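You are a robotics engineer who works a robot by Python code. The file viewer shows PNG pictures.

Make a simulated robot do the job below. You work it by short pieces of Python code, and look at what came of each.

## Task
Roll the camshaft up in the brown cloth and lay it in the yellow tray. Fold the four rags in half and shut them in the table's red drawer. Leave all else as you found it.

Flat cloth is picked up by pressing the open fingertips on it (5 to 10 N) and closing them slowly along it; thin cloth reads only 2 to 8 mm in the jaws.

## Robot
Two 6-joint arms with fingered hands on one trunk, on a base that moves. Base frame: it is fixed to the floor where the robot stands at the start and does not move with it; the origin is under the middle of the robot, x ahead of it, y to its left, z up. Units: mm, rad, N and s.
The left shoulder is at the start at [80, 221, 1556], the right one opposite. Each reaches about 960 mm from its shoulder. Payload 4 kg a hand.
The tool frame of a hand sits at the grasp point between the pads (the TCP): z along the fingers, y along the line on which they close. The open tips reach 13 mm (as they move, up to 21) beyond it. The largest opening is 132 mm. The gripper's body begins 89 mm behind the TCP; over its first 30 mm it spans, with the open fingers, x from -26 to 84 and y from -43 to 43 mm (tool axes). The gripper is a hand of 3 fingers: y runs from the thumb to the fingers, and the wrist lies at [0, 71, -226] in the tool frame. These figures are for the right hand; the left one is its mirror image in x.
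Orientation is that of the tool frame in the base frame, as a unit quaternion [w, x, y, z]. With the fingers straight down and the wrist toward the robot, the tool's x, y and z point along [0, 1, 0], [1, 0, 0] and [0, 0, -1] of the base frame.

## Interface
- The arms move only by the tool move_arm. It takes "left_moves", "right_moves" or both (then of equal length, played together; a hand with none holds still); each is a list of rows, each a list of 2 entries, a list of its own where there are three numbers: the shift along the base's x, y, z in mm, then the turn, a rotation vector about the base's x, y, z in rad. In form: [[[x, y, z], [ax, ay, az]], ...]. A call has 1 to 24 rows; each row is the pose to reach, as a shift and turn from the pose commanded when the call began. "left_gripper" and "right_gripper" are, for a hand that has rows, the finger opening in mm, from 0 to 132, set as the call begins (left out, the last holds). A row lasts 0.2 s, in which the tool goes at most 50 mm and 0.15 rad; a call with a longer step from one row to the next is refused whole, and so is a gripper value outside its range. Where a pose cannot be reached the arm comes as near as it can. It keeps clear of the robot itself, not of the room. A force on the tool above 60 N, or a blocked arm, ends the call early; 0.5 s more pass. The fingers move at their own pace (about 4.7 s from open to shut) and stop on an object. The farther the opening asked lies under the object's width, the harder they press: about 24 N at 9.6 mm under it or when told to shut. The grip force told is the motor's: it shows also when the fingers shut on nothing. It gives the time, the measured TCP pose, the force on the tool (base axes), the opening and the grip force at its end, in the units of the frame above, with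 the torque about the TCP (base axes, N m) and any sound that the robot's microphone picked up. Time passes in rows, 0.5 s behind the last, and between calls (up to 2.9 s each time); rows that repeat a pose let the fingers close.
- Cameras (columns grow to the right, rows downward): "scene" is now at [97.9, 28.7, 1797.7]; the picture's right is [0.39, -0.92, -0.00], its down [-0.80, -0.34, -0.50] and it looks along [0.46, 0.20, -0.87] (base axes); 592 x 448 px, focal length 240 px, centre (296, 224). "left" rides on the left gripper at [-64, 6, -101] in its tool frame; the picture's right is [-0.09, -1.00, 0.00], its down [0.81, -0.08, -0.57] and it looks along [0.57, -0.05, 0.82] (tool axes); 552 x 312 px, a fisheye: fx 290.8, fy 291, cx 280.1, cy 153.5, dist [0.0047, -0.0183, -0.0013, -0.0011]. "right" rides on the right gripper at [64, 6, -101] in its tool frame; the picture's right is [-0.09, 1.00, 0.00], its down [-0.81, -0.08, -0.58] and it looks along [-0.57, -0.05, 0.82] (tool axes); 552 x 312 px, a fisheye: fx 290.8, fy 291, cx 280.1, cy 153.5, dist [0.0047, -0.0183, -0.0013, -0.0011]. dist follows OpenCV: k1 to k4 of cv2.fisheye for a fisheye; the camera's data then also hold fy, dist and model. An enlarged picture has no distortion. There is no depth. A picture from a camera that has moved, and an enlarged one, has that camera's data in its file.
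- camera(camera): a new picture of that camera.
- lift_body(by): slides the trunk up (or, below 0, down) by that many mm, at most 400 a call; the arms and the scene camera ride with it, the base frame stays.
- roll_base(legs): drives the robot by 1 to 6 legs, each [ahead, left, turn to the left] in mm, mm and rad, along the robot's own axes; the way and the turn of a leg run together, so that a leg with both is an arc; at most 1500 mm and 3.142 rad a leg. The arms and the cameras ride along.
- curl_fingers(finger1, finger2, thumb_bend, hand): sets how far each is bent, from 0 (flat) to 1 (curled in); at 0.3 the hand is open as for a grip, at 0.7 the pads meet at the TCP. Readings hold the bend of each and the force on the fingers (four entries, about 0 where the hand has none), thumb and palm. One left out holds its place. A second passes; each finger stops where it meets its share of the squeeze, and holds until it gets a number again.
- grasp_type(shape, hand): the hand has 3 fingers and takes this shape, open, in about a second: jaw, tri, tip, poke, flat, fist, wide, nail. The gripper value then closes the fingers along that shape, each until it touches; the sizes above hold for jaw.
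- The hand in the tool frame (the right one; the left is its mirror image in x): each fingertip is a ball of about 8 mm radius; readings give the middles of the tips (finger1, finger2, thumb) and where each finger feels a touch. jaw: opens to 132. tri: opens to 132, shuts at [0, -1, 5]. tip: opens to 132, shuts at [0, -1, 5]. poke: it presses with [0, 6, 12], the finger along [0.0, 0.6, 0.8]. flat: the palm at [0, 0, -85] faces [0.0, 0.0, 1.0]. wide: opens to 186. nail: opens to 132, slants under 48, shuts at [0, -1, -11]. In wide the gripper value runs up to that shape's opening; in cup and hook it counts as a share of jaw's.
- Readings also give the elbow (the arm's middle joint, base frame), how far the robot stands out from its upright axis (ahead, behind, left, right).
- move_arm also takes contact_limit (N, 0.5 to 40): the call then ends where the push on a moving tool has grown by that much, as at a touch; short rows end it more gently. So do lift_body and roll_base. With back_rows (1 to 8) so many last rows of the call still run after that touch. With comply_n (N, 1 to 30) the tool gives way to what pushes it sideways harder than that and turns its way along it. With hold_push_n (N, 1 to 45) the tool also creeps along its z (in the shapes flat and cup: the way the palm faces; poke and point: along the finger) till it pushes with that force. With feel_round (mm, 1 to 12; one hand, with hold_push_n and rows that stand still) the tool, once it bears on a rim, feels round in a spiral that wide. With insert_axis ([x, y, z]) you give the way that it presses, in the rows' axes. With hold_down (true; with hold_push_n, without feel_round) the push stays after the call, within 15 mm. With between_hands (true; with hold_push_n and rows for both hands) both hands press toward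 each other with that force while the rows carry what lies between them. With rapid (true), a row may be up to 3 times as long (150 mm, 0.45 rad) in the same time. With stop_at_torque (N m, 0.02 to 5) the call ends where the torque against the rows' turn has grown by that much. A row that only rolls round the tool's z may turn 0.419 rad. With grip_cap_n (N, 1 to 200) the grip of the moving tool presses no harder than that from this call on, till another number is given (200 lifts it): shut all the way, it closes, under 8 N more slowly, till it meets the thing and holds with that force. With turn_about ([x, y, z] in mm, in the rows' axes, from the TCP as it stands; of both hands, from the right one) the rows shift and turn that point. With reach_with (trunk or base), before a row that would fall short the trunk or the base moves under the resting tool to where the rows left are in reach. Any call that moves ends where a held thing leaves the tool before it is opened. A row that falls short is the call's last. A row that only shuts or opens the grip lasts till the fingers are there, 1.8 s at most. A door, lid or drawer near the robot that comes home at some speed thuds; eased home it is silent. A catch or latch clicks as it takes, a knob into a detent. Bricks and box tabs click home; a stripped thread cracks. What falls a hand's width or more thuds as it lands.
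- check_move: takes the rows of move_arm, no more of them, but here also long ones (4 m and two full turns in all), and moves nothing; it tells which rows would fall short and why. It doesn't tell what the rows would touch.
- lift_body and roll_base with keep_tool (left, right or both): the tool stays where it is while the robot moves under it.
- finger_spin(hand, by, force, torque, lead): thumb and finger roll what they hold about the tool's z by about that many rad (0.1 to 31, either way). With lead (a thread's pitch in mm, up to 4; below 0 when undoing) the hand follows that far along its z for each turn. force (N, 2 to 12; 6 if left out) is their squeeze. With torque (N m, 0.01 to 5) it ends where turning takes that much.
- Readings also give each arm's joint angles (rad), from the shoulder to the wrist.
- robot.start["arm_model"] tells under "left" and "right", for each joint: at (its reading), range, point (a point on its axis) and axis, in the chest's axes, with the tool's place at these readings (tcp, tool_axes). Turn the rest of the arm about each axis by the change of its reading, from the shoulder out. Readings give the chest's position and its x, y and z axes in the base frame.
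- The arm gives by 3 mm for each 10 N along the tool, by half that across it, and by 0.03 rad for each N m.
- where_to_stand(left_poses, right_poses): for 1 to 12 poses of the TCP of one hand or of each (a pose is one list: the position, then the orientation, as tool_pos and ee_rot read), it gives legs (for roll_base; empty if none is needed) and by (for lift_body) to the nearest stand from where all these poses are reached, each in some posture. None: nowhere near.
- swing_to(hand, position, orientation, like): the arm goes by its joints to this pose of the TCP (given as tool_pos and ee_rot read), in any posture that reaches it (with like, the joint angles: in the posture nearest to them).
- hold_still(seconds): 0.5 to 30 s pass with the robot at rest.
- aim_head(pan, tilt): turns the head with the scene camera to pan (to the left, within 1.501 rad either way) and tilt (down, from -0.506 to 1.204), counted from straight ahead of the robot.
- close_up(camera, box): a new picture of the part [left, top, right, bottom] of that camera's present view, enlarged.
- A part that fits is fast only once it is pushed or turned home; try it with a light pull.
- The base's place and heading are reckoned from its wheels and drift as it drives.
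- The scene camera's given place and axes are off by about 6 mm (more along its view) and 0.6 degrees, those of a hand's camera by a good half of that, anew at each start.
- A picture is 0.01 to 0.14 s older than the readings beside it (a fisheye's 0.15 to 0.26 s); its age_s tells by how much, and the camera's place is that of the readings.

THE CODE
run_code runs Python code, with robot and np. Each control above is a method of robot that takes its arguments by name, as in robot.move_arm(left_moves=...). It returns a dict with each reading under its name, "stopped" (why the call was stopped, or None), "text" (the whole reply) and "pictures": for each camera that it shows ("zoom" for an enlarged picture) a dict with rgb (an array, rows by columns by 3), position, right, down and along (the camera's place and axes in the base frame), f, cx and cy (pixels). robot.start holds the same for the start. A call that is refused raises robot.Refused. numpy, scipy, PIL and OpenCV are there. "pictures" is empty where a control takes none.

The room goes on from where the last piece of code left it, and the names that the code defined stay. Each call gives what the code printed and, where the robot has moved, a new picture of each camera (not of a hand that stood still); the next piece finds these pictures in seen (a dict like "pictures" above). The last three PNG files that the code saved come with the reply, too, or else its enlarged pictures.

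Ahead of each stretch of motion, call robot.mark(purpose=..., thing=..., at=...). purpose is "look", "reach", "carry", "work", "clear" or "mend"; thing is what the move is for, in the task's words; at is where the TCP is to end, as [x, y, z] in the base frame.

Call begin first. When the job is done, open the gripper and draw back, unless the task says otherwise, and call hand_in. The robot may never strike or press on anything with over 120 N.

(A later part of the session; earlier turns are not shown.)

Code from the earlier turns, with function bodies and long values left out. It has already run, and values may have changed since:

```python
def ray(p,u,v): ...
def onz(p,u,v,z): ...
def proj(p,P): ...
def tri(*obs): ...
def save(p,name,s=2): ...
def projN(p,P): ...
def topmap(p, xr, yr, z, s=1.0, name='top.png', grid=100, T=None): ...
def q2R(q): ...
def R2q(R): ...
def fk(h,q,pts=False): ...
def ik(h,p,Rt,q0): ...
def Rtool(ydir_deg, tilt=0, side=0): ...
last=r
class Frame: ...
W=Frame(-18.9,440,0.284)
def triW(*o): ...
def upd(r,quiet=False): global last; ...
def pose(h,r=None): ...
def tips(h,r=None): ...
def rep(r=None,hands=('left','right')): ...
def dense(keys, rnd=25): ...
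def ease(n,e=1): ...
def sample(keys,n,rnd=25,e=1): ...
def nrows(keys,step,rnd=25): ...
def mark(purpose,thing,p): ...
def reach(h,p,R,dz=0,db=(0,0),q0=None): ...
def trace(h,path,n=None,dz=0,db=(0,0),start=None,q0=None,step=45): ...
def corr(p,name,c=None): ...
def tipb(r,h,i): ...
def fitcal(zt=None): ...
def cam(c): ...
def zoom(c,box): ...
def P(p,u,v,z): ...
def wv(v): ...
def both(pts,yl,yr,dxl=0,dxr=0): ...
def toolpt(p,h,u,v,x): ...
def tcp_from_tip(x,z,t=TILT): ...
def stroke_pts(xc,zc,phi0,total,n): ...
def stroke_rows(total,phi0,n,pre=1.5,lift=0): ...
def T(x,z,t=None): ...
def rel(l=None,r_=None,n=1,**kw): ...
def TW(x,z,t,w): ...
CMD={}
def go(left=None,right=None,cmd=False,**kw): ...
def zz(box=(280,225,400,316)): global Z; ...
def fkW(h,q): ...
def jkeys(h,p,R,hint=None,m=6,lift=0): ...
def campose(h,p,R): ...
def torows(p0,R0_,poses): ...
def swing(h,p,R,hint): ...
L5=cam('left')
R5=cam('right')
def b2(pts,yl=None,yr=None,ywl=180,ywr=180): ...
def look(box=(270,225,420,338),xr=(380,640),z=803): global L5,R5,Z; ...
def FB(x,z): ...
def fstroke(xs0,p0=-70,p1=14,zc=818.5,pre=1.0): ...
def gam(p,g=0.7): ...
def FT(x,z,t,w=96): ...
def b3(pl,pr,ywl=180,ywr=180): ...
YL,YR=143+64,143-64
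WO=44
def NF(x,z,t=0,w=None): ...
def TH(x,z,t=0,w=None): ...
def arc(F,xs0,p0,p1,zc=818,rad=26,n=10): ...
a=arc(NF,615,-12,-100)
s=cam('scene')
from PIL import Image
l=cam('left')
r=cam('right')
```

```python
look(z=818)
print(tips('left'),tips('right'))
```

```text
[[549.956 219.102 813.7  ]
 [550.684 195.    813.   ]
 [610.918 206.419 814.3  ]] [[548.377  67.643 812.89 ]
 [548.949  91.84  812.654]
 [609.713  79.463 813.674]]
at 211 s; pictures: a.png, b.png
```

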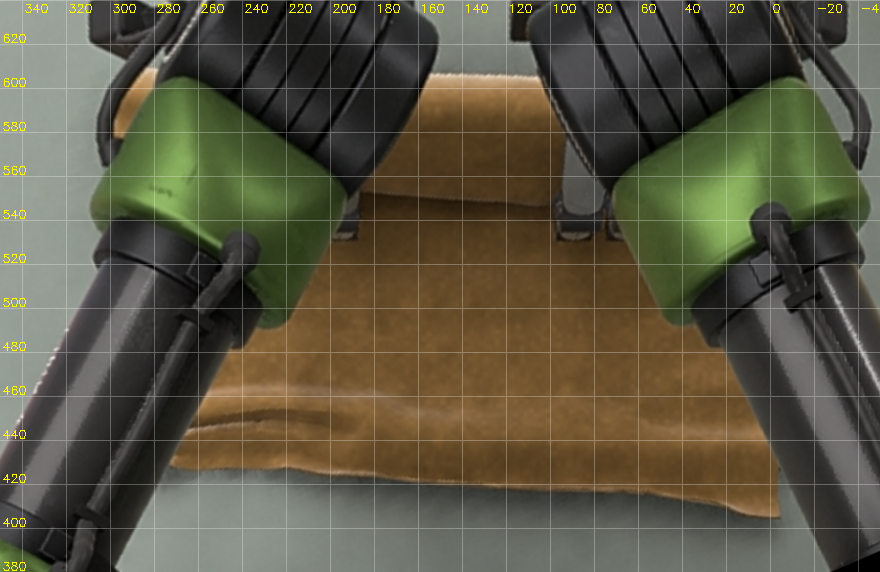

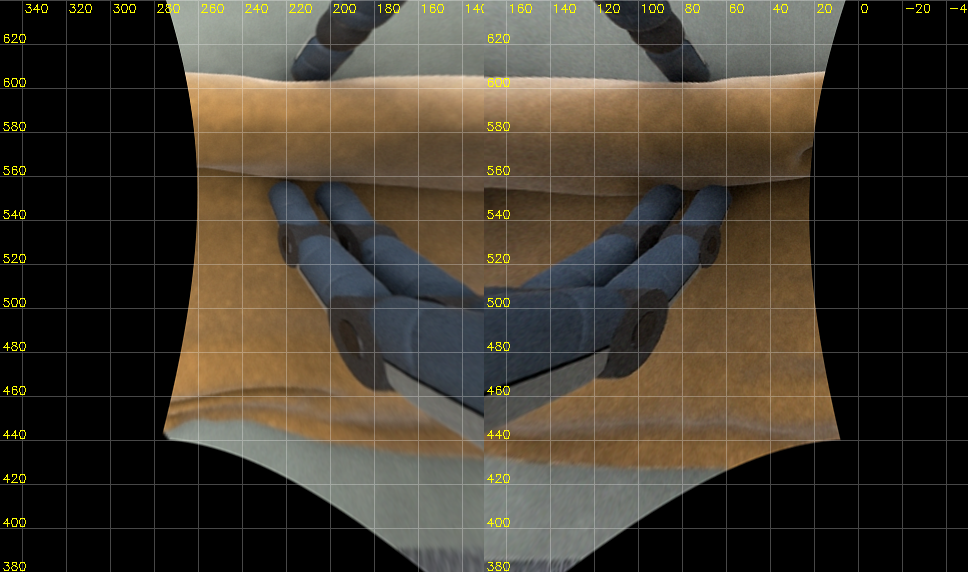

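```python
mark('work','camshaft in brown cloth',(505,143,848))
pts=arc(TH,584,92,-10)
print(np.round(pts,1))
r=go(**b2(pts),cmd=True,step=8,rnd=4)
look(z=818)
```

```text
[[579.3 820.9   0. ]
 [573.6 826.    0. ]
 [566.9 831.    0. ]
 [559.3 835.6   0. ]
 [550.8 839.6   0. ]
 [541.6 843.    0. ]
 [531.8 845.6   0. ]
 [521.6 847.2   0. ]
 [511.2 847.8   0. ]
 [500.7 847.4   0. ]]
t 213.6 stopped None chest z 1467.8
  left [501.4 206.4 848.7] z [ 0.01 -0.   -1.  ] y [-1.    0.   -0.01] F [0.1 0.9 4.2] w 43.3 gf 0.0 ff [0.0, 0.0, 0.0, 0.0, 0.1, 0.1]
  right [501.4  79.2 849.1] z [ 0.   -0.01 -1.  ] y [-1.  0. -0.] F [1.1 0.2 3.9] w 44.4 gf 0.1 ff [0.1, 0.0, 0.0, 0.0, 0.0, 0.0]
  > left joints allow a turn about the tool's z of: [0.349, -0.698]
  > right joints allow a turn about the tool's z of: [0.698, -0.349]
at 214 s; pictures: scene, right, left, a.png, b.png
```

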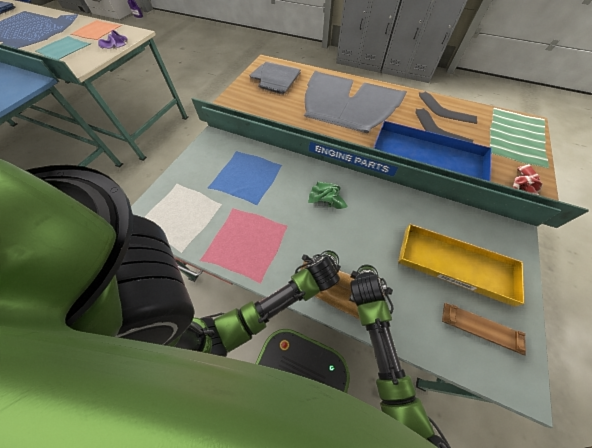

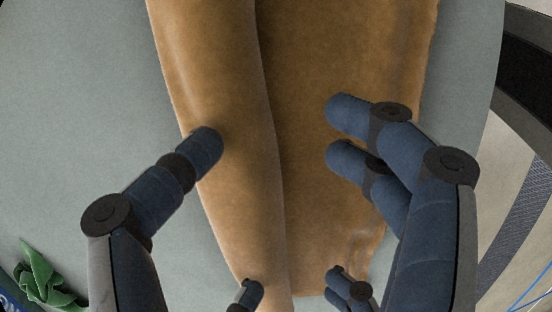

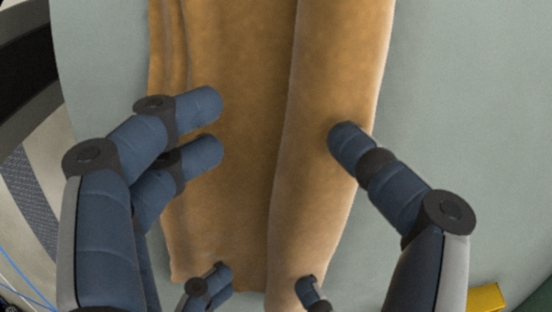

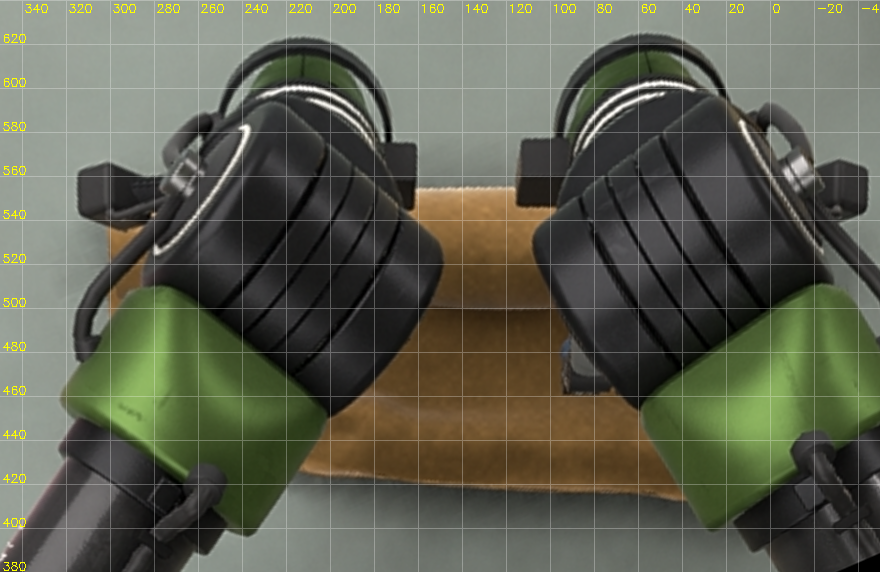

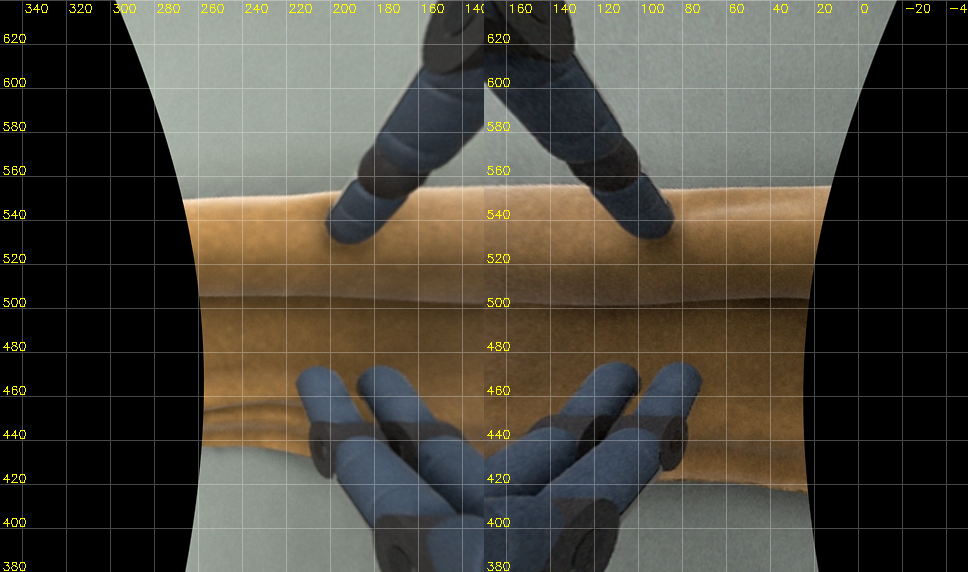

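```python
a=zoom('left',[200,212,380,312]); b=zoom('right',[180,212,360,312])
Image.fromarray(np.concatenate([gam(a['rgb']) if False else a['rgb'],b['rgb']],0)).save('a.png')
c=zoom('scene',[290,235,400,325]); Image.fromarray(c['rgb']).save('b.png')
```

```text
at 214 s; pictures: a.png, b.png
```

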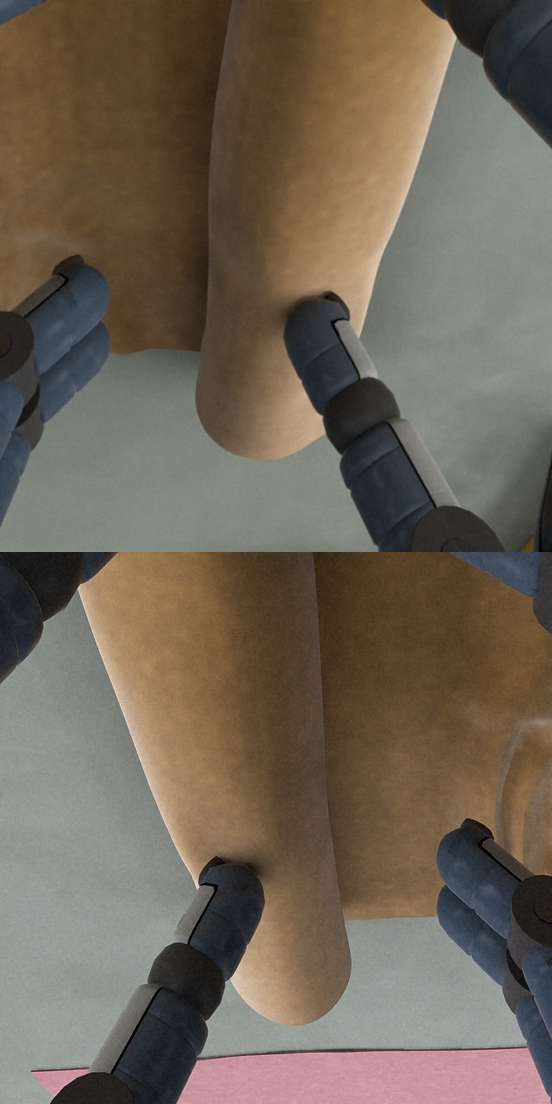

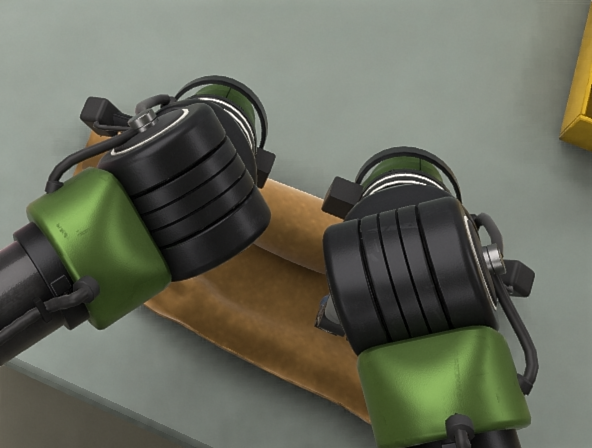

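```python
WO=62
def stroke(xs0,p1=-10,p0=92,top=None):
    back=[TH(xs0+36*np.sin(f),818+36*np.cos(f)) for f in np.radians([0,35,65])]+[TH(xs0+33,819)]
    return back+arc(TH,xs0,p0,p1)
xs0=533
mark('work','camshaft in brown cloth',(442,143,848))
pts=stroke(xs0)
print(np.round(pts,1))
r=go(**b2(pts),cmd=True,step=10,rnd=4,lg=62,rg=62)
look(z=818,xr=(340,600))
```

```text
[[493.3 857.8   0. ]
 [513.9 851.3   0. ]
 [525.9 837.    0. ]
 [526.3 822.8   0. ]
 [519.3 820.9   0. ]
 [513.6 826.    0. ]
 [506.9 831.    0. ]
 [499.3 835.6   0. ]
 [490.8 839.6   0. ]
 [481.6 843.    0. ]
 [471.8 845.6   0. ]
 [461.6 847.2   0. ]
 [451.2 847.8   0. ]
 [440.7 847.4   0. ]]
t 218.2 stopped None chest z 1467.8
  left [441.3 206.6 849.5] z [ 0.01 -0.   -1.  ] y [-1.    0.   -0.01] F [1.  1.4 5.7] w 62.0 gf 0.0 ff [0.0, 0.0, 0.1, 0.0, 0.0, 0.0]
  right [441.2  79.4 850.8] z [ 0.01 -0.   -1.  ] y [-1.    0.   -0.01] F [1.3 0.3 8.1] w 61.6 gf 0.0 ff [0.0, 0.0, 0.0, 0.1, 0.0, 0.0]
  > left joints allow a turn about the tool's z of: [0.349, -0.698]
  > right joints allow a turn about the tool's z of: [0.698, -0.349]
at 218 s; pictures: scene, right, left, a.png, b.png
```

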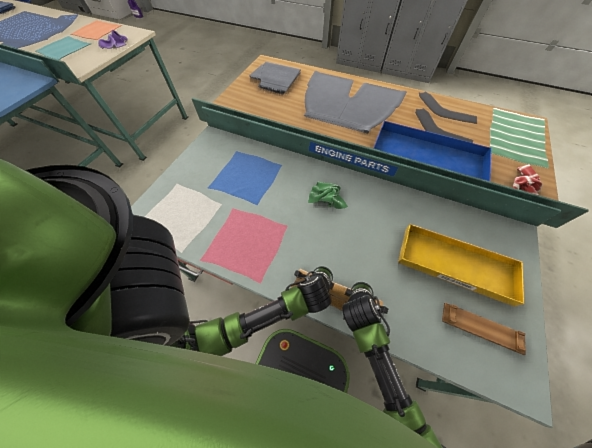

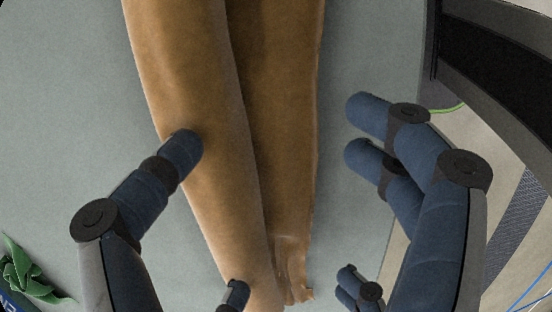

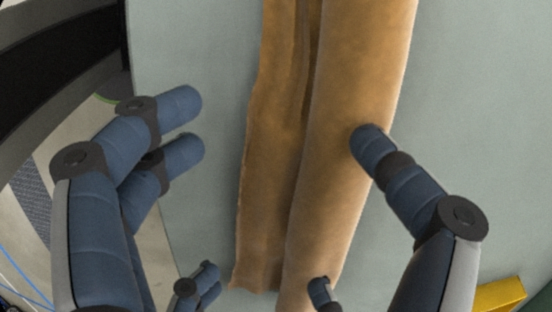

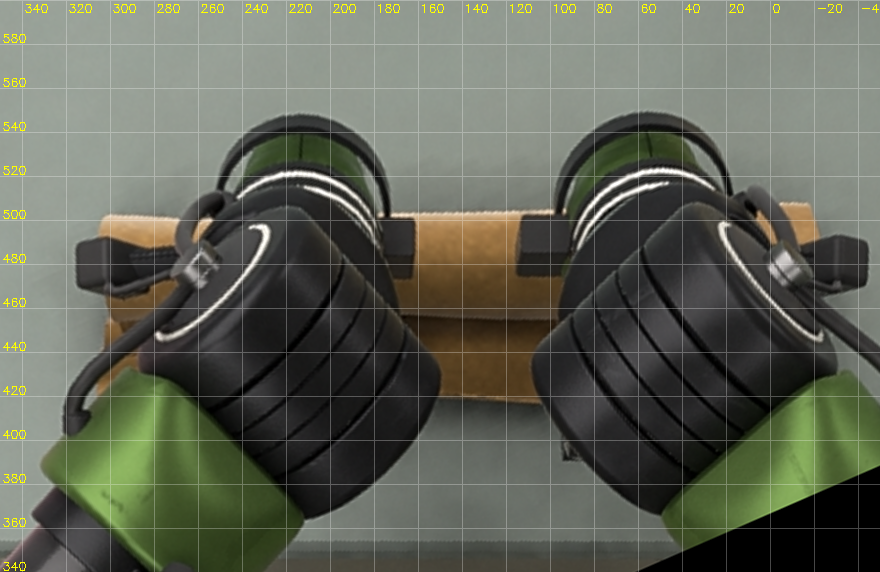

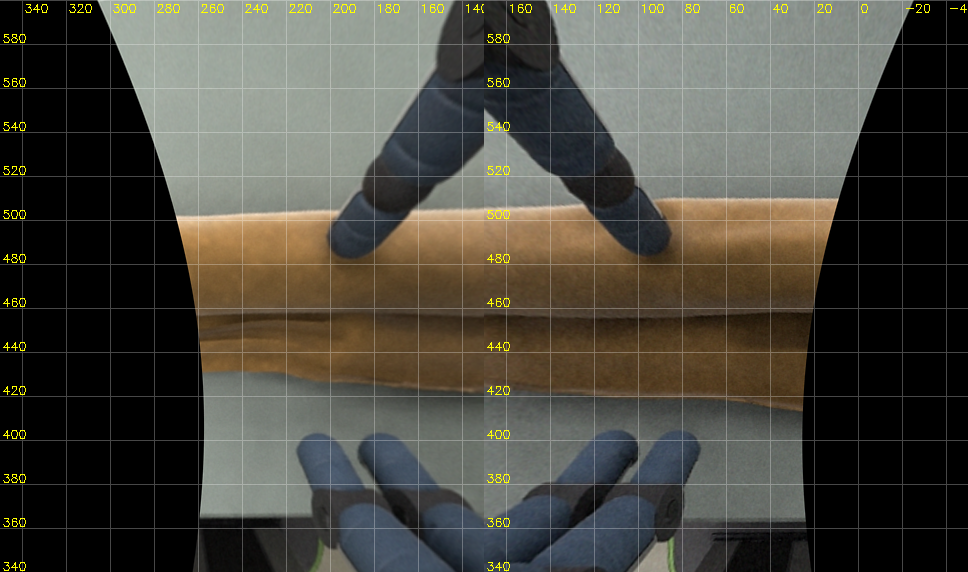

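```python
xs0=484
mark('work','camshaft in brown cloth',(388,143,848))
pts=stroke(xs0,p1=-14)
r=go(**b2(pts),cmd=True,step=10,rnd=4)
look(z=818,xr=(340,600))
```

```text
t 222.3 stopped None chest z 1467.9
  left [389.3 206.4 850.7] z [ 0.02 -0.   -1.  ] y [-1.    0.   -0.02] F [1.4 1.3 9.8] w 62.0 gf 0.0 ff [0.0, 0.0, 0.1, 0.1, 0.0, 0.0]
  right [389.   79.7 851.9] z [ 0.02 -0.   -1.  ] y [-1.    0.   -0.02] F [ 1.4  0.5 11.2] w 61.6 gf 0.1 ff [0.0, 0.1, 0.0, 0.1, 0.0, 0.0]
  > left joints allow a turn about the tool's z of: [0.524, -0.698]
  > right joints allow a turn about the tool's z of: [0.698, -0.524]
at 222 s; pictures: scene, right, left, a.png, b.png
```

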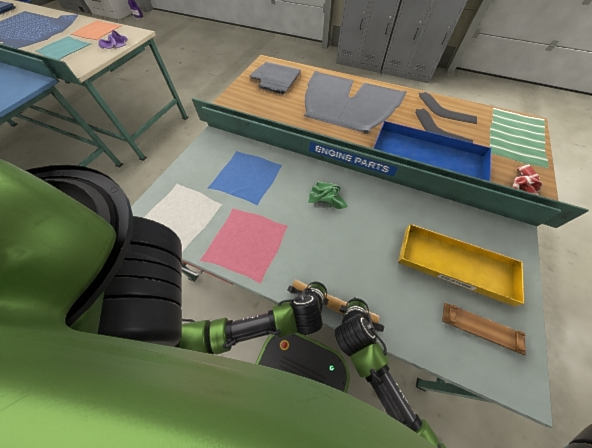

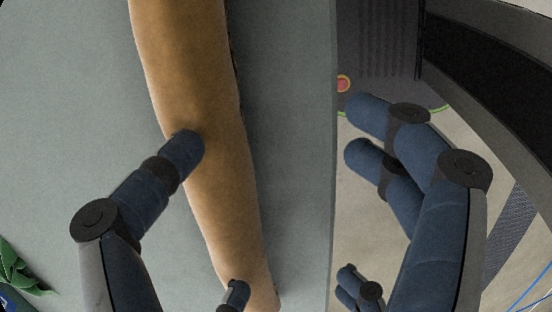

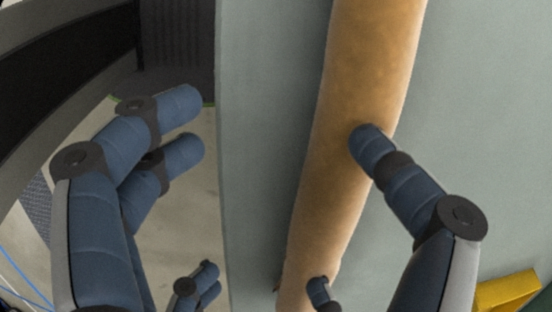

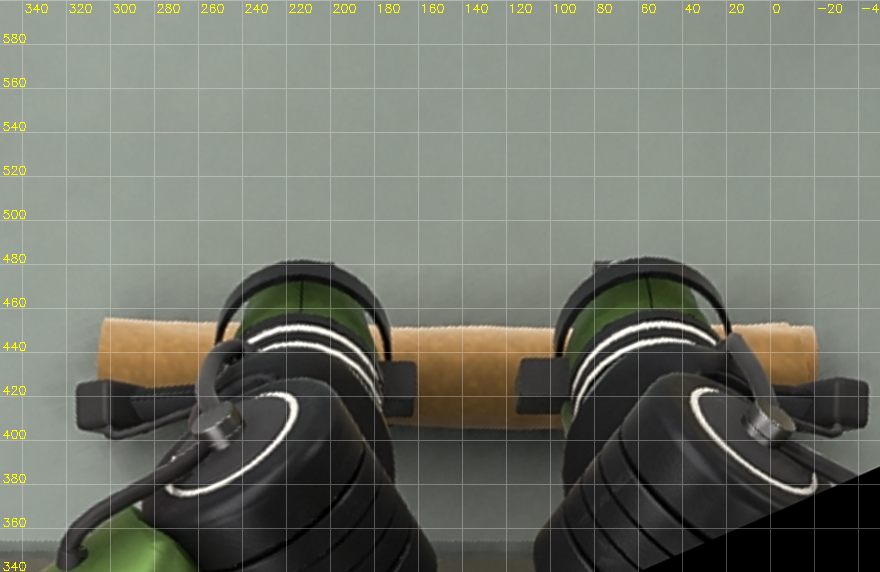

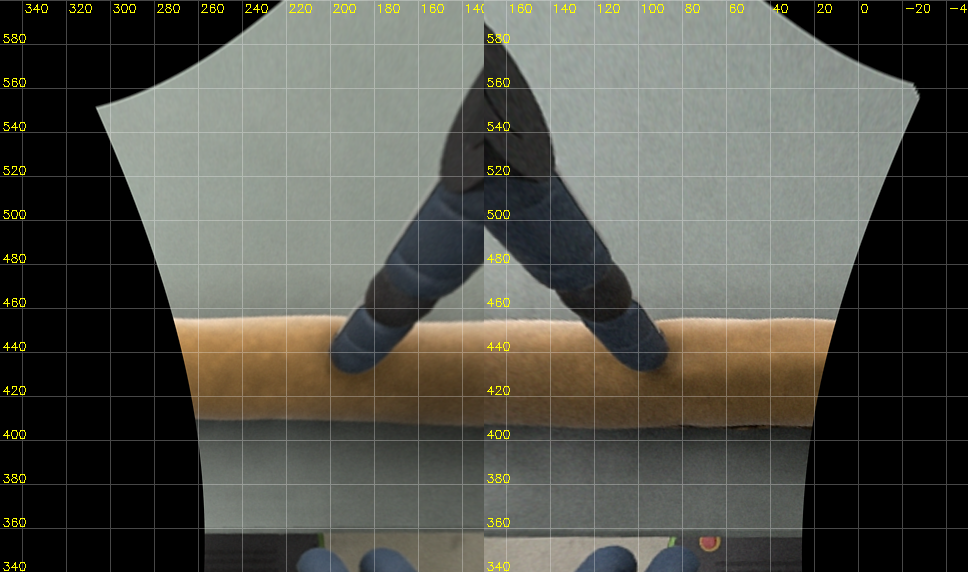

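```python
mark('reach','camshaft in brown cloth',(431,143,814))
r=go(**b2([(392,858,0),(412,852,0),(428,838,0),(431,826,0),(431,814,0)]),cmd=True,step=10,rnd=4,lg=68,rg=68)
look(z=818,xr=(340,600))
print(tips('left'),tips('right'))
```

```text
t 224.6 stopped None chest z 1467.9
  left [431.3 206.6 814.6] z [ 0. -0. -1.] y [-1.  0. -0.] F [-0.4  0.7  1.8] w 67.8 gf 0.0 ff [0.7, 0.3, 0.0, 0.0, 0.0, 0.0]
  right [431.2  78.6 815.6] z [-0.   -0.01 -1.  ] y [-1.  0.  0.] F [-0.6 -0.6  4.7] w 67.8 gf 0.0 ff [0.6, 2.6, 0.1, 0.1, 1.8, 0.1]
  > left joints allow a turn about the tool's z of: [0.524, -0.698]
  > right joints allow a turn about the tool's z of: [0.698, -0.349]
[[388.826 218.561 809.076]
 [389.453 194.359 809.088]
 [474.184 206.605 811.32 ]] [[388.998  66.507 810.502]
 [389.102  90.704 809.966]
 [474.401  78.098 811.868]]
at 225 s; pictures: scene, right, left, a.png, b.png
```

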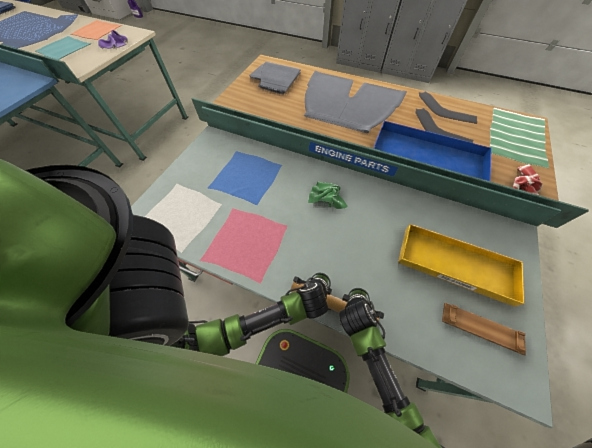

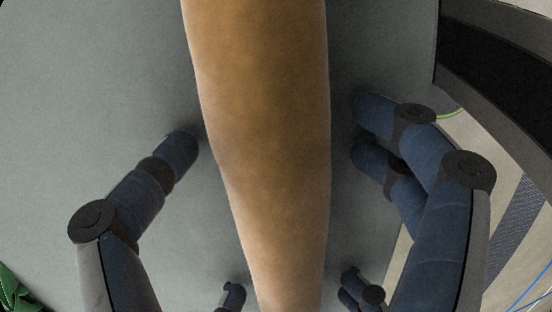

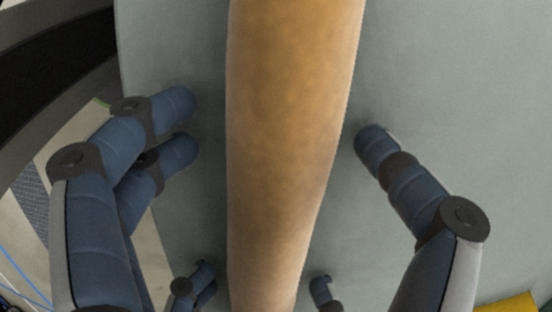

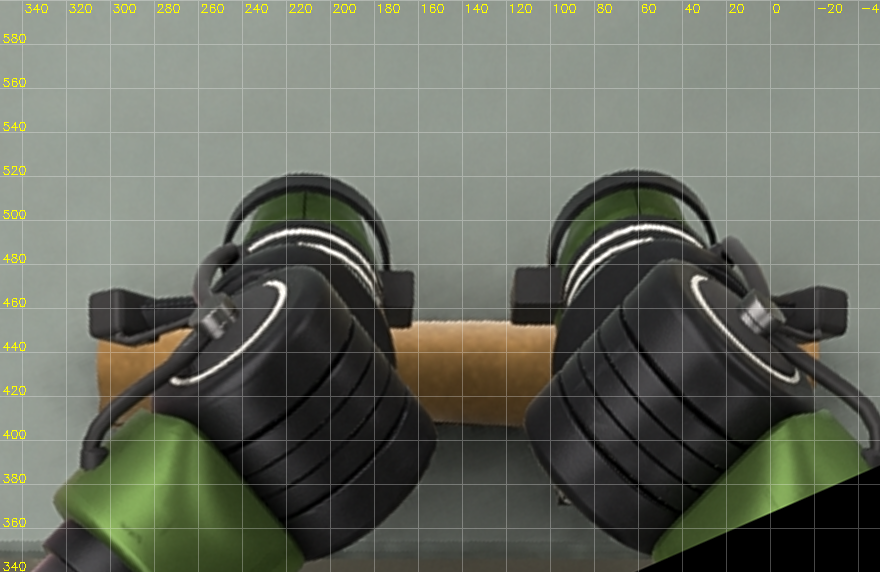

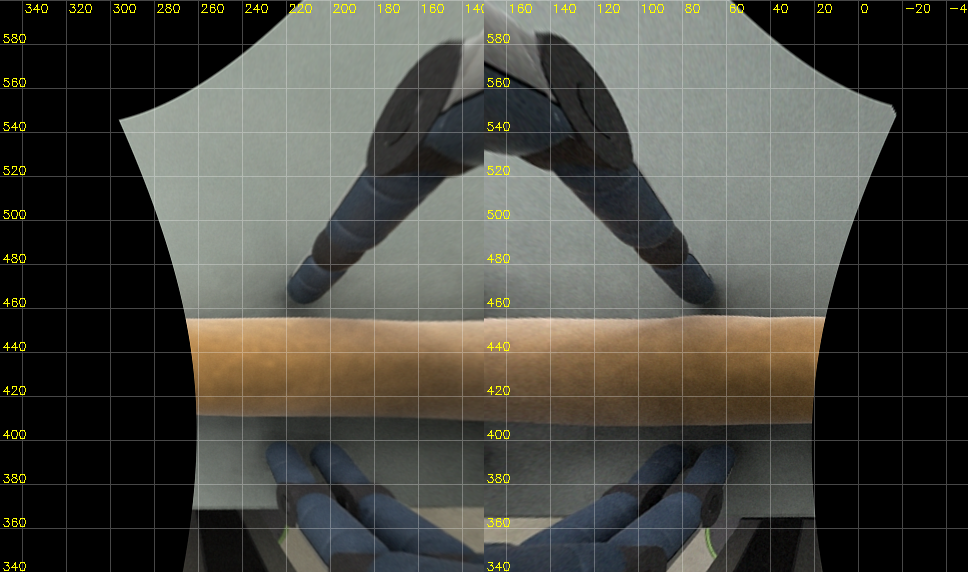

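```python
mark('carry','camshaft in brown cloth',(431,143,840))
r=rel((0,0,0),(0,0,0),9,lg=21,rg=21) if False else None
```

```text
at 225 s; pictures: none, as the robot has not moved
```

```python
mark('reach','camshaft in brown cloth',(431,143,815))
r=go(**b2([(431,814.5,0)]),cmd=True,n=9,lg=22,rg=22)
print(tips('left'),tips('right'))
look(z=824,xr=(340,600))
```

```text
t 227.4 stopped None chest z 1467.7
  left [431.  206.7 813.9] z [-0. -0. -1.] y [-1.  0.  0.] F [-1.7  0.4  0.4] w 31.0 gf 22.5 ff [2.5, 1.9, 0.0, 0.0, 0.5, 0.0]
  right [430.5  79.1 814.8] z [-0. -0. -1.] y [-1.  0.  0.] F [-0.   0.9  1.4] w 29.5 gf 18.6 ff [1.9, 4.4, 0.0, 0.0, 0.5, 0.1]
  > left joints allow a turn about the tool's z of: [0.524, -0.698]
  > right joints allow a turn about the tool's z of: [0.698, -0.349]
[[408.317 219.382 809.121]
 [407.844 195.483 808.751]
 [451.283 206.556 812.168]] [[409.864  67.585 810.441]
 [408.44   91.891 810.86 ]
 [450.21   79.073 812.706]]
at 227 s; pictures: scene, right, left, a.png, b.png
```

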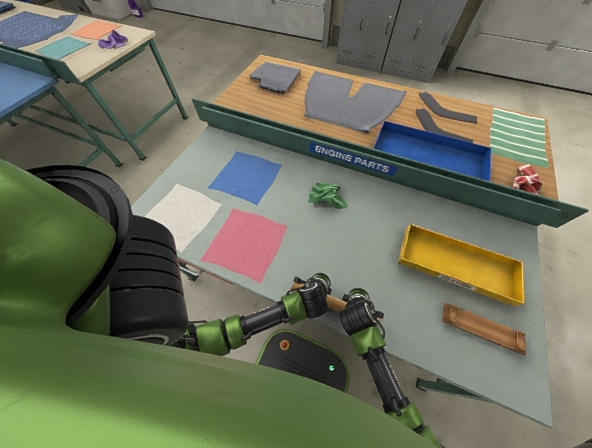

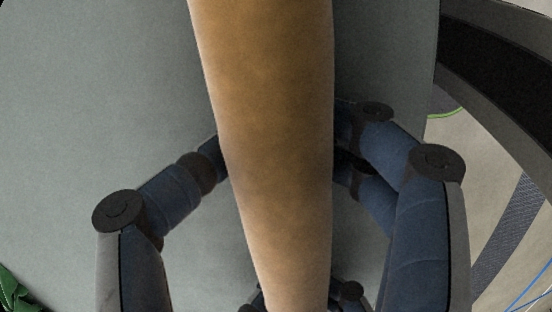

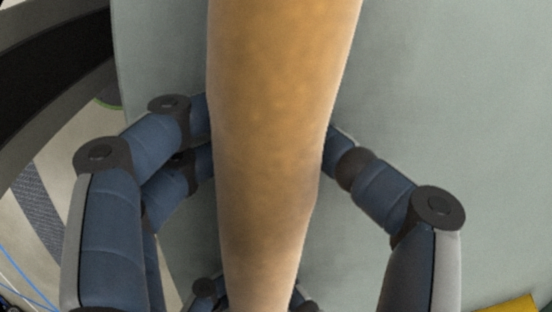

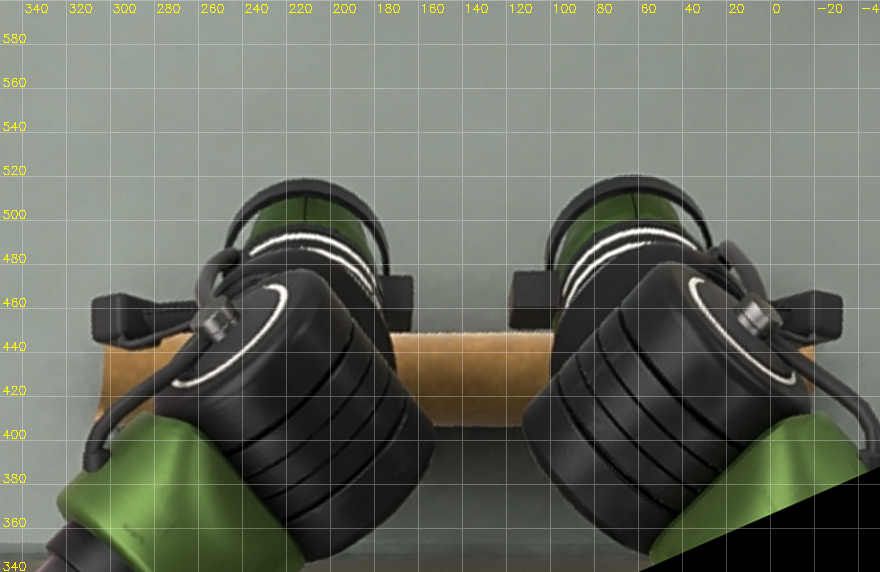

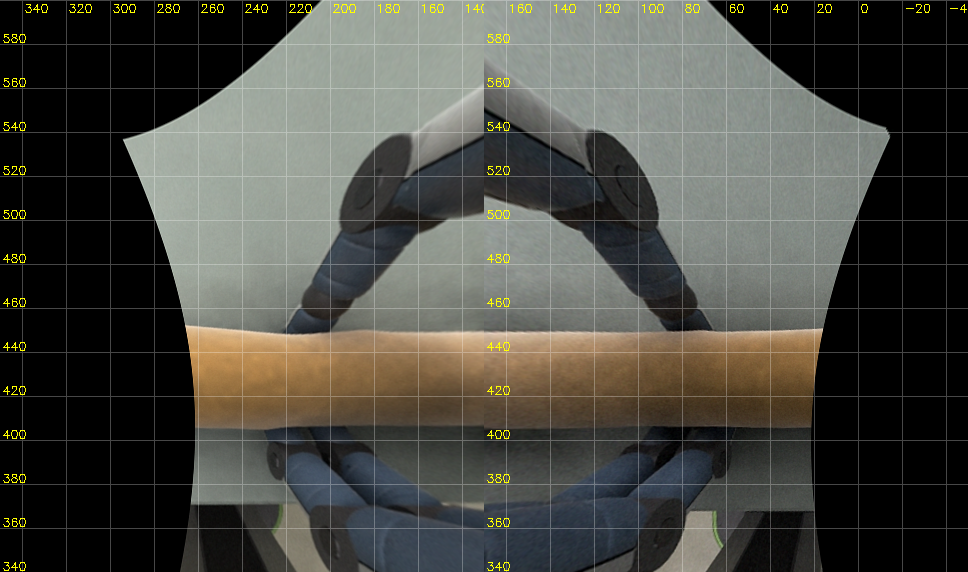

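```python
mark('carry','camshaft in brown cloth',(470,143,900))
r=go(**b2([(431,835,0),(445,875,0),(470,900,0)]),cmd=True,step=14,rnd=10,hold=2)
print(tips('left'),tips('right'))
a=cam('left');b=cam('right');Image.fromarray(np.concatenate([a['rgb'],b['rgb']],0)).save('a.png')
c=zoom('scene',[270,235,400,335]); Image.fromarray(c['rgb']).save('b.png')
```

```text
t 229.7 stopped None chest z 1467.7
  left [470.9 206.7 900. ] z [ 0. -0. -1.] y [-1.  0. -0.] F [-0.8 -0.9 -5.1] w 31.0 gf 22.1 ff [0.5, 0.3, 0.0, 0.0, 0.7, 0.0]
  right [470.1  79.  899.2] z [-0.   -0.01 -1.  ] y [-1.  0.  0.] F [-0.   1.8 -4.7] w 27.5 gf 13.2 ff [0.3, 0.1, 0.0, 0.1, 0.2, 0.0]
  > left joints allow a turn about the tool's z of: [0.349, -0.698]
  > right joints allow a turn about the tool's z of: [0.698, -0.349]
[[448.234 219.4   895.153]
 [447.763 195.5   894.79 ]
 [491.192 206.575 898.325]] [[449.414  67.392 894.781]
 [447.784  90.695 894.252]
 [489.852  79.482 896.681]]
at 230 s; pictures: scene, right, left, a.png, b.png
```

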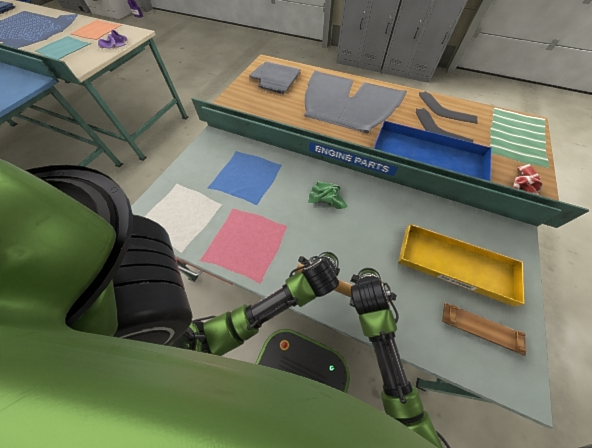

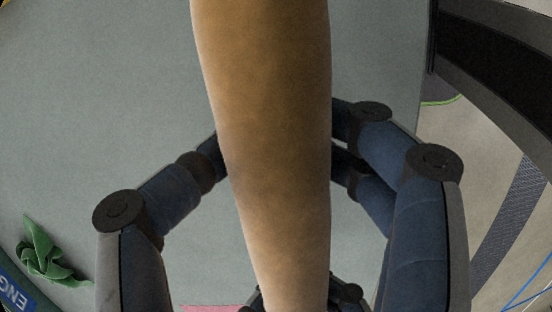

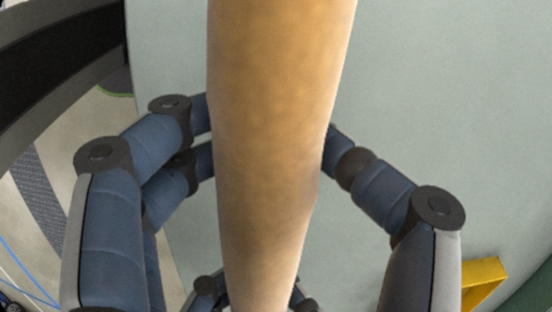

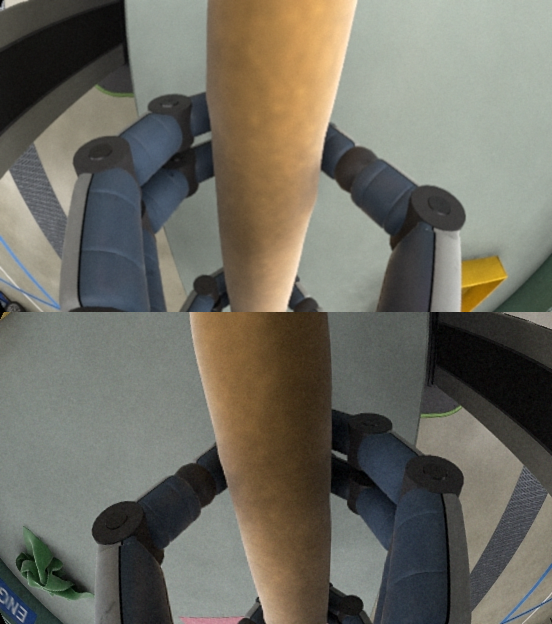

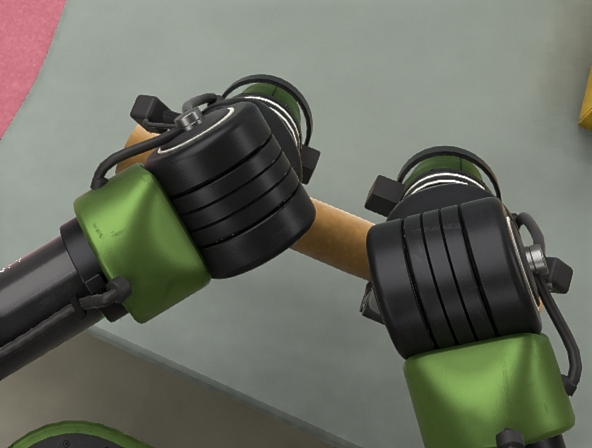

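```python
ch=W.w(last['chest position']);print(ch, {k:last[k] for k in last if 'stand' in k or 'base' in k})
print([ (j['range']) for j in robot.start['arm_model']['right']['joints']] if 'joints' in robot.start['arm_model']['right'] else robot.start['arm_model']['right'].keys())
for cx,cy in [(178,-141),(175,-150),(150,-170),(130,-180),(110,-200)]:
  for t in (0,-6):
    db=(cx-ch[0],cy-ch[1])
    o=[]
    for x,z in [(767,822),(767,900),(650,900)]:
        ql,el=reach('left',(x,-171,z),Rtool(180,t),0,db);qr,er=reach('right',(x,-299,z),Rtool(180,t),0,db)
        o.append((el,er,qr[-3:].tolist()))
    print(cx,cy,t,o)
```

```text
[ 111.739  150.833 1467.7  ] {'stands out': [430.0, 290.0, 340.0, 340.0]}
dict_keys(['at', 'range', 'point', 'axis', 'slides', 'tcp', 'tool_axes'])
178 -141 0 [(np.float64(0.0), np.float64(0.0), [-0.13, -0.82, -2.95]), (np.float64(0.0), np.float64(0.0), [-0.11, -1.05, -2.98]), (np.float64(0.0), np.float64(0.0), [-0.14, -1.1, -2.93])]
178 -141 -6 [(np.float64(0.0), np.float64(0.0), [-0.17, -0.71, -2.91]), (np.float64(0.0), np.float64(0.0), [-0.14, -0.94, -2.96]), (np.float64(0.0), np.float64(0.0), [-0.18, -0.97, -2.89])]
175 -150 0 [(np.float64(0.0), np.float64(0.0), [-0.14, -0.82, -2.92]), (np.float64(0.0), np.float64(0.0), [-0.12, -1.05, -2.96]), (np.float64(0.0), np.float64(0.0), [-0.16, -1.1, -2.9])]
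175 -150 -6 [(np.float64(0.0), np.float64(0.0), [-0.19, -0.71, -2.88]), (np.float64(0.0), np.float64(0.0), [-0.15, -0.94, -2.93]), (np.float64(0.0), np.float64(0.0), [-0.2, -0.97, -2.86])]
150 -170 0 [(np.float64(0.0), np.float64(0.0), [-0.18, -0.79, -2.87]), (np.float64(0.0), np.float64(0.0), [-0.15, -1.03, -2.92]), (np.float64(0.0), np.float64(0.0), [-0.18, -1.11, -2.86])]
150 -170 -6 [(np.float64(0.0), np.float64(0.0), [-0.23, -0.69, -2.82]), (np.float64(0.0), np.float64(0.0), [-0.18, -0.92, -2.89]), (np.float64(0.0), np.float64(0.0), [-0.24, -0.99, -2.82])]
130 -180 0 [(np.float64(0.0), np.float64(0.0), [-0.19, -0.76, -2.84]), (np.float64(0.0), np.float64(0.0), [-0.16, -1.0, -2.9]), (np.float64(0.0), np.float64(0.0), [-0.19, -1.1, -2.85])]
130 -180 -6 [(np.float64(0.0), np.float64(0.0), [-0.25, -0.67, -2.79]), (np.float64(0.0), np.float64(0.0), [-0.2, -0.91, -2.87]), (np.float64(0.0), np.float64(0.0), [-0.25, -0.99, -2.8])]
110 -200 0 [(np.float64(0.0), np.float64(0.0), [-0.23, -0.73, -2.79]), (np.float64(0.0), np.float64(0.0), [-0.18, -0.97, -2.86]), (np.float64(0.0), np.float64(0.0), [-0.22, -1.1, -2.81])]
110 -200 -6 [(np.float64(0.0), np.float64(0.0), [-0.3, -0.64, -2.73]), (np.float64(0.0), np.float64(0.0), [-0.23, -0.88, -2.82]), (np.float64(0.0), np.float64(0.0), [-0.28, -0.99, -2.76])]
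at 230 s; pictures: none, as the robot has not moved
```

```python
print(np.round(robot.start['arm_model']['right']['range'],2).tolist())
print(np.round(last['right_joint angles'],2),np.round(last['left_joint angles'],2))
for cx,cy in [(135,-160),(125,-170)]:
    db=(cx-ch[0],cy-ch[1])
    for x,z in [(767,820),(767,900),(620,905),(500,900)]:
        print(cx,cy,x,z,reach('left',(x,-168,z),Rtool(180,0),0,db),reach('right',(x,-296,z),Rtool(180,0),0,db))
print([k for k in last.keys()])
```

```text
[[-1.87, 1.87], [-1.15, 2.16], [0.0, 0.0], [0.03, 2.57], [-2.86, 2.86], [-2.01, 2.01], [-3.0, 3.0]]
[-0.62 -0.33  0.    2.09 -0.42 -1.19 -2.47] [-0.67 -0.3   0.    2.07 -0.44 -1.21 -2.44]
135 -160 767 820 (array([-0.44,  0.49,  0.87, -0.41, -0.75, -2.49]), np.float64(0.0)) (array([-0.17,  0.33,  1.12, -0.16, -0.76, -2.89]), np.float64(0.0))
135 -160 767 900 (array([-0.44,  0.43,  1.19, -0.33, -1.  , -2.61]), np.float64(0.0)) (array([-0.17,  0.3 ,  1.39, -0.13, -1.01, -2.94]), np.float64(0.0))
135 -160 620 905 (array([-0.6 ,  0.07,  1.71, -0.4 , -1.2 , -2.51]), np.float64(0.0)) (array([-0.25, -0.09,  1.88, -0.18, -1.12, -2.87]), np.float64(0.0))
135 -160 500 900 (array([-0.81, -0.17,  1.95, -0.5 , -1.29, -2.31]), np.float64(0.0)) (array([-0.37, -0.4 ,  2.13, -0.27, -1.09, -2.72]), np.float64(0.0))
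125 -170 767 820 (array([-0.42,  0.51,  0.84, -0.4 , -0.73, -2.51]), np.float64(0.0)) (array([-0.19,  0.37,  1.06, -0.18, -0.75, -2.86]), np.float64(0.0))
125 -170 767 900 (array([-0.42,  0.45,  1.17, -0.31, -0.99, -2.64]), np.float64(0.0)) (array([-0.19,  0.33,  1.35, -0.15, -1.  , -2.91]), np.float64(0.0))
125 -170 620 905 (array([-0.56,  0.08,  1.7 , -0.38, -1.19, -2.55]), np.float64(0.0)) (array([-0.27, -0.05,  1.85, -0.19, -1.12, -2.85]), np.float64(0.0))
125 -170 500 900 (array([-0.77, -0.17,  1.95, -0.48, -1.27, -2.35]), np.float64(0.0)) (array([-0.4 , -0.36,  2.11, -0.28, -1.1 , -2.7 ]), np.float64(0.0))
['stopped', 'text', 'clock', 'left_tool_pos', 'left_ee_rot', 'left_wrist_force', 'left_torque', 'left_grip_width', 'left_grip_force', 'left_shape', 'left_bend', 'left_finger forces', 'left_fingertips', 'left_joint angles', 'left_elbow', 'right_tool_pos', 'right_ee_rot', 'right_wrist_force', 'right_torque', 'right_grip_width', 'right_grip_force', 'right_shape', 'right_bend', 'right_finger forces', 'right_fingertips', 'right_joint angles', 'right_elbow', 'trunk travel left (down, up)', 'robot x, y, heading', 'stands out', 'chest position', 'chest axes', 'head pan, tilt', 'pictures', 'right hand out of reach, approached as far as the arm can', "right joints allow a turn about the tool's z of", 'left_mean force', 'right_mean force', 'right_touch', 'stopped in row 5 (right hand)', "left joints allow a turn about the tool's z of", 'left_touch', 'stopped in row 4 (left hand)', 'stopped in row 4 (right hand)', 'stopped in row 3 (right hand)', 'stopped in row 3 (left hand)']
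at 230 s; pictures: none, as the robot has not moved
```

```python
print(last['robot x, y, heading'], W.w([*last['robot x, y, heading'][:2],0]))
mark('carry','camshaft in brown cloth',(476,-183,900))
r=upd(robot.roll_base(legs=[[6,-326,0]]))
print(W.w(last['chest position']),last['robot x, y, heading'])
S=cam('scene');Image.fromarray(S['rgb']).save('s.png')
Z=zoom('scene',[280,150,480,300])
topmap(Z,(400,920),(-560,20),848,1.6,'a.png',T=W.b,grid=20)
```

```text
[44.0, 611.0, 0.286] [108.294 146.526   0.   ]
t 241.7 stopped None chest z 1467.7
  left [ 477.3 -120.4  899.8] z [ 0.  0. -1.] y [-1.  0.  0.] F [-0.8  0.3 -4.6] w 31.0 gf 22.2 ff [0.4, 0.3, 0.0, 0.0, 0.5, 0.1]
  right [ 477.  -248.   899.3] z [-0. -0. -1.] y [-1.  0.  0.] F [ 0.3  0.5 -4.3] w 27.3 gf 12.9 ff [0.3, 0.0, 0.0, 0.0, 0.1, 0.1]
[ 118.343 -177.364 1467.7  ] [144.0, 302.9, 0.288]
at 242 s; pictures: scene, right, left, s.png, a.png
```

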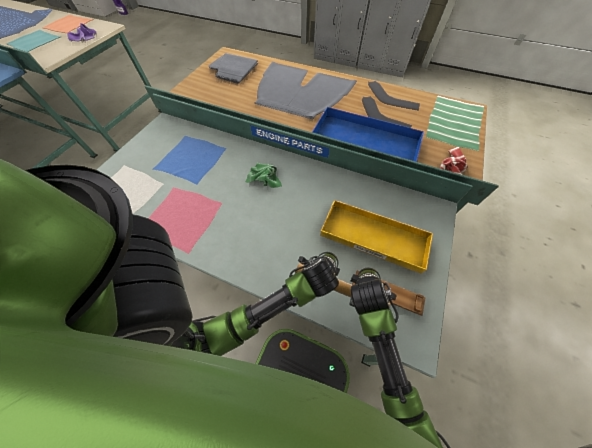

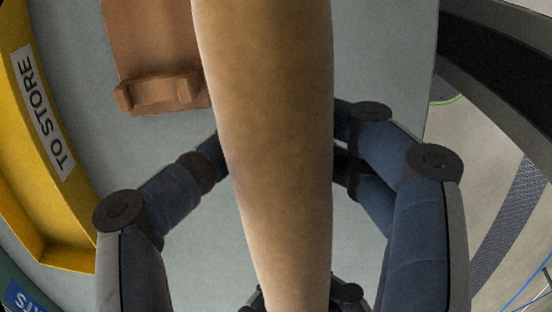

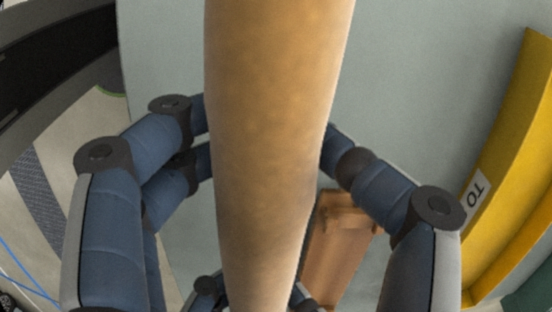

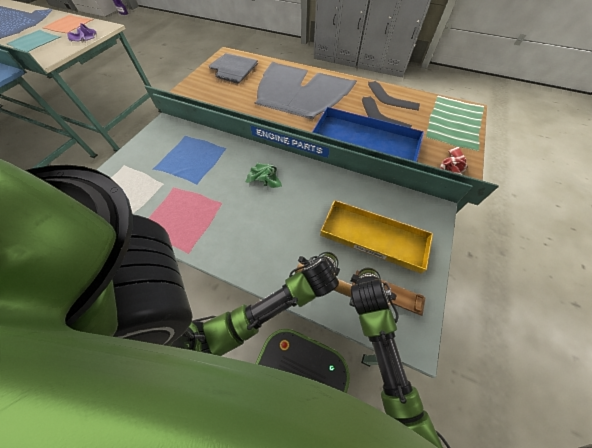

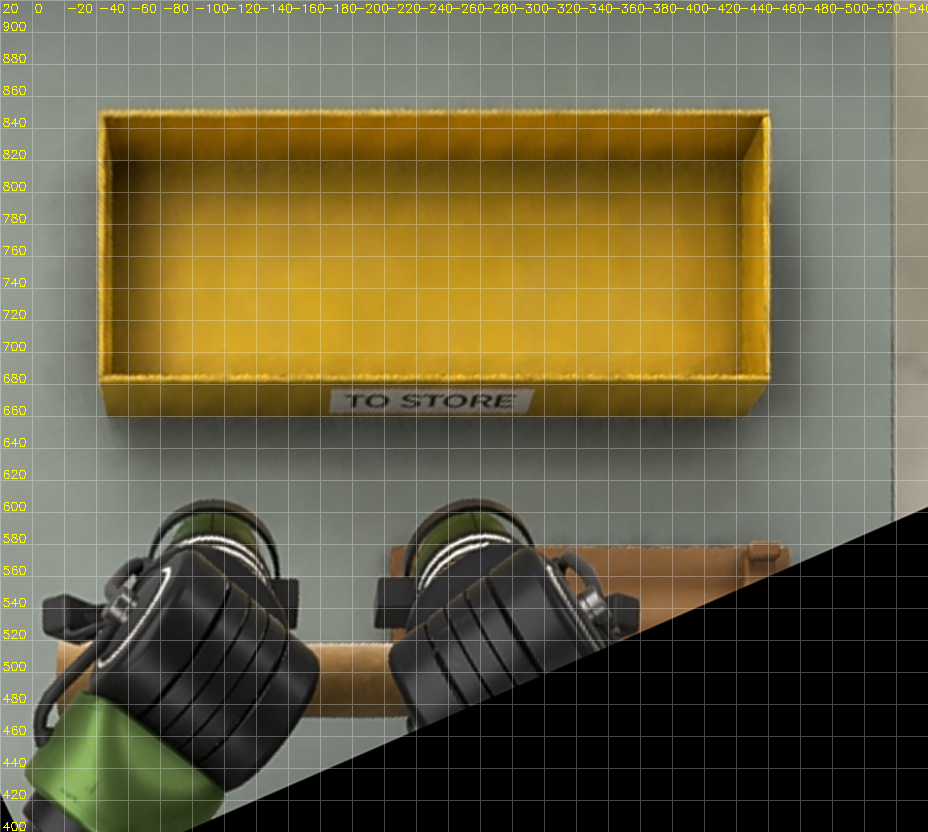

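```python
YL,YR=-172.5,-300;YC=-236
CMD['left']=pose('left');CMD['right']=pose('right')
mark('carry','camshaft in brown cloth',(778,-236,822))
a=go(**b2([(600,912,0),(748,902,0),(757,860,0),(764,840,0)]),cmd=True,step=30,rnd=30)
r=go(**b2([(772,829,0),(778,822,0)]),cmd=True,step=5,rnd=4)
print(tips('left'),tips('right'))
look(box=(310,190,450,295),xr=(660,880),z=830)
```

```text
t 245.0 stopped None chest z 1467.7
  left [ 763.9 -171.8  839.8] z [ 0.  0. -1.] y [-1.  0.  0.] F [-0.6  1.  -4.5] w 31.0 gf 23.1 ff [0.4, 0.2, 0.1, 0.0, 0.5, 0.0]
  right [ 763.6 -299.4  839.6] z [ 0.  0. -1.] y [-1.  0. -0.] F [ 0.2  0.3 -4.2] w 27.1 gf 13.0 ff [0.3, 0.0, 0.0, 0.1, 0.2, 0.0]
  > left joints allow a turn about the tool's z of: [0.175, -0.698]
  > right joints allow a turn about the tool's z of: [0.698, 0.0]
t 248.0 stopped None chest z 1467.7
  left [ 778.  -172.2  821.9] z [ 0.  0. -1.] y [-1.  0.  0.] F [-0.5  1.6 -4.2] w 31.0 gf 22.1 ff [0.5, 0.1, 0.1, 0.0, 0.5, 0.0]
  right [ 778.4 -299.6  822.1] z [ 0.  0. -1.] y [-1.  0. -0.] F [-0.3 -1.2 -4.4] w 27.5 gf 13.3 ff [0.3, 0.1, 0.0, 0.0, 0.2, 0.0]
  > left joints allow a turn about the tool's z of: [0.175, -0.524]
  > right joints allow a turn about the tool's z of: [0.698, 0.0]
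[[ 755.319 -159.592  817.1  ]
 [ 754.914 -183.491  816.7  ]
 [ 798.317 -172.3    820.2  ]] [[ 757.835 -311.207  817.553]
 [ 756.141 -287.906  817.178]
 [ 798.234 -299.017  819.632]]
at 248 s; pictures: scene, right, left, a.png, b.png
```

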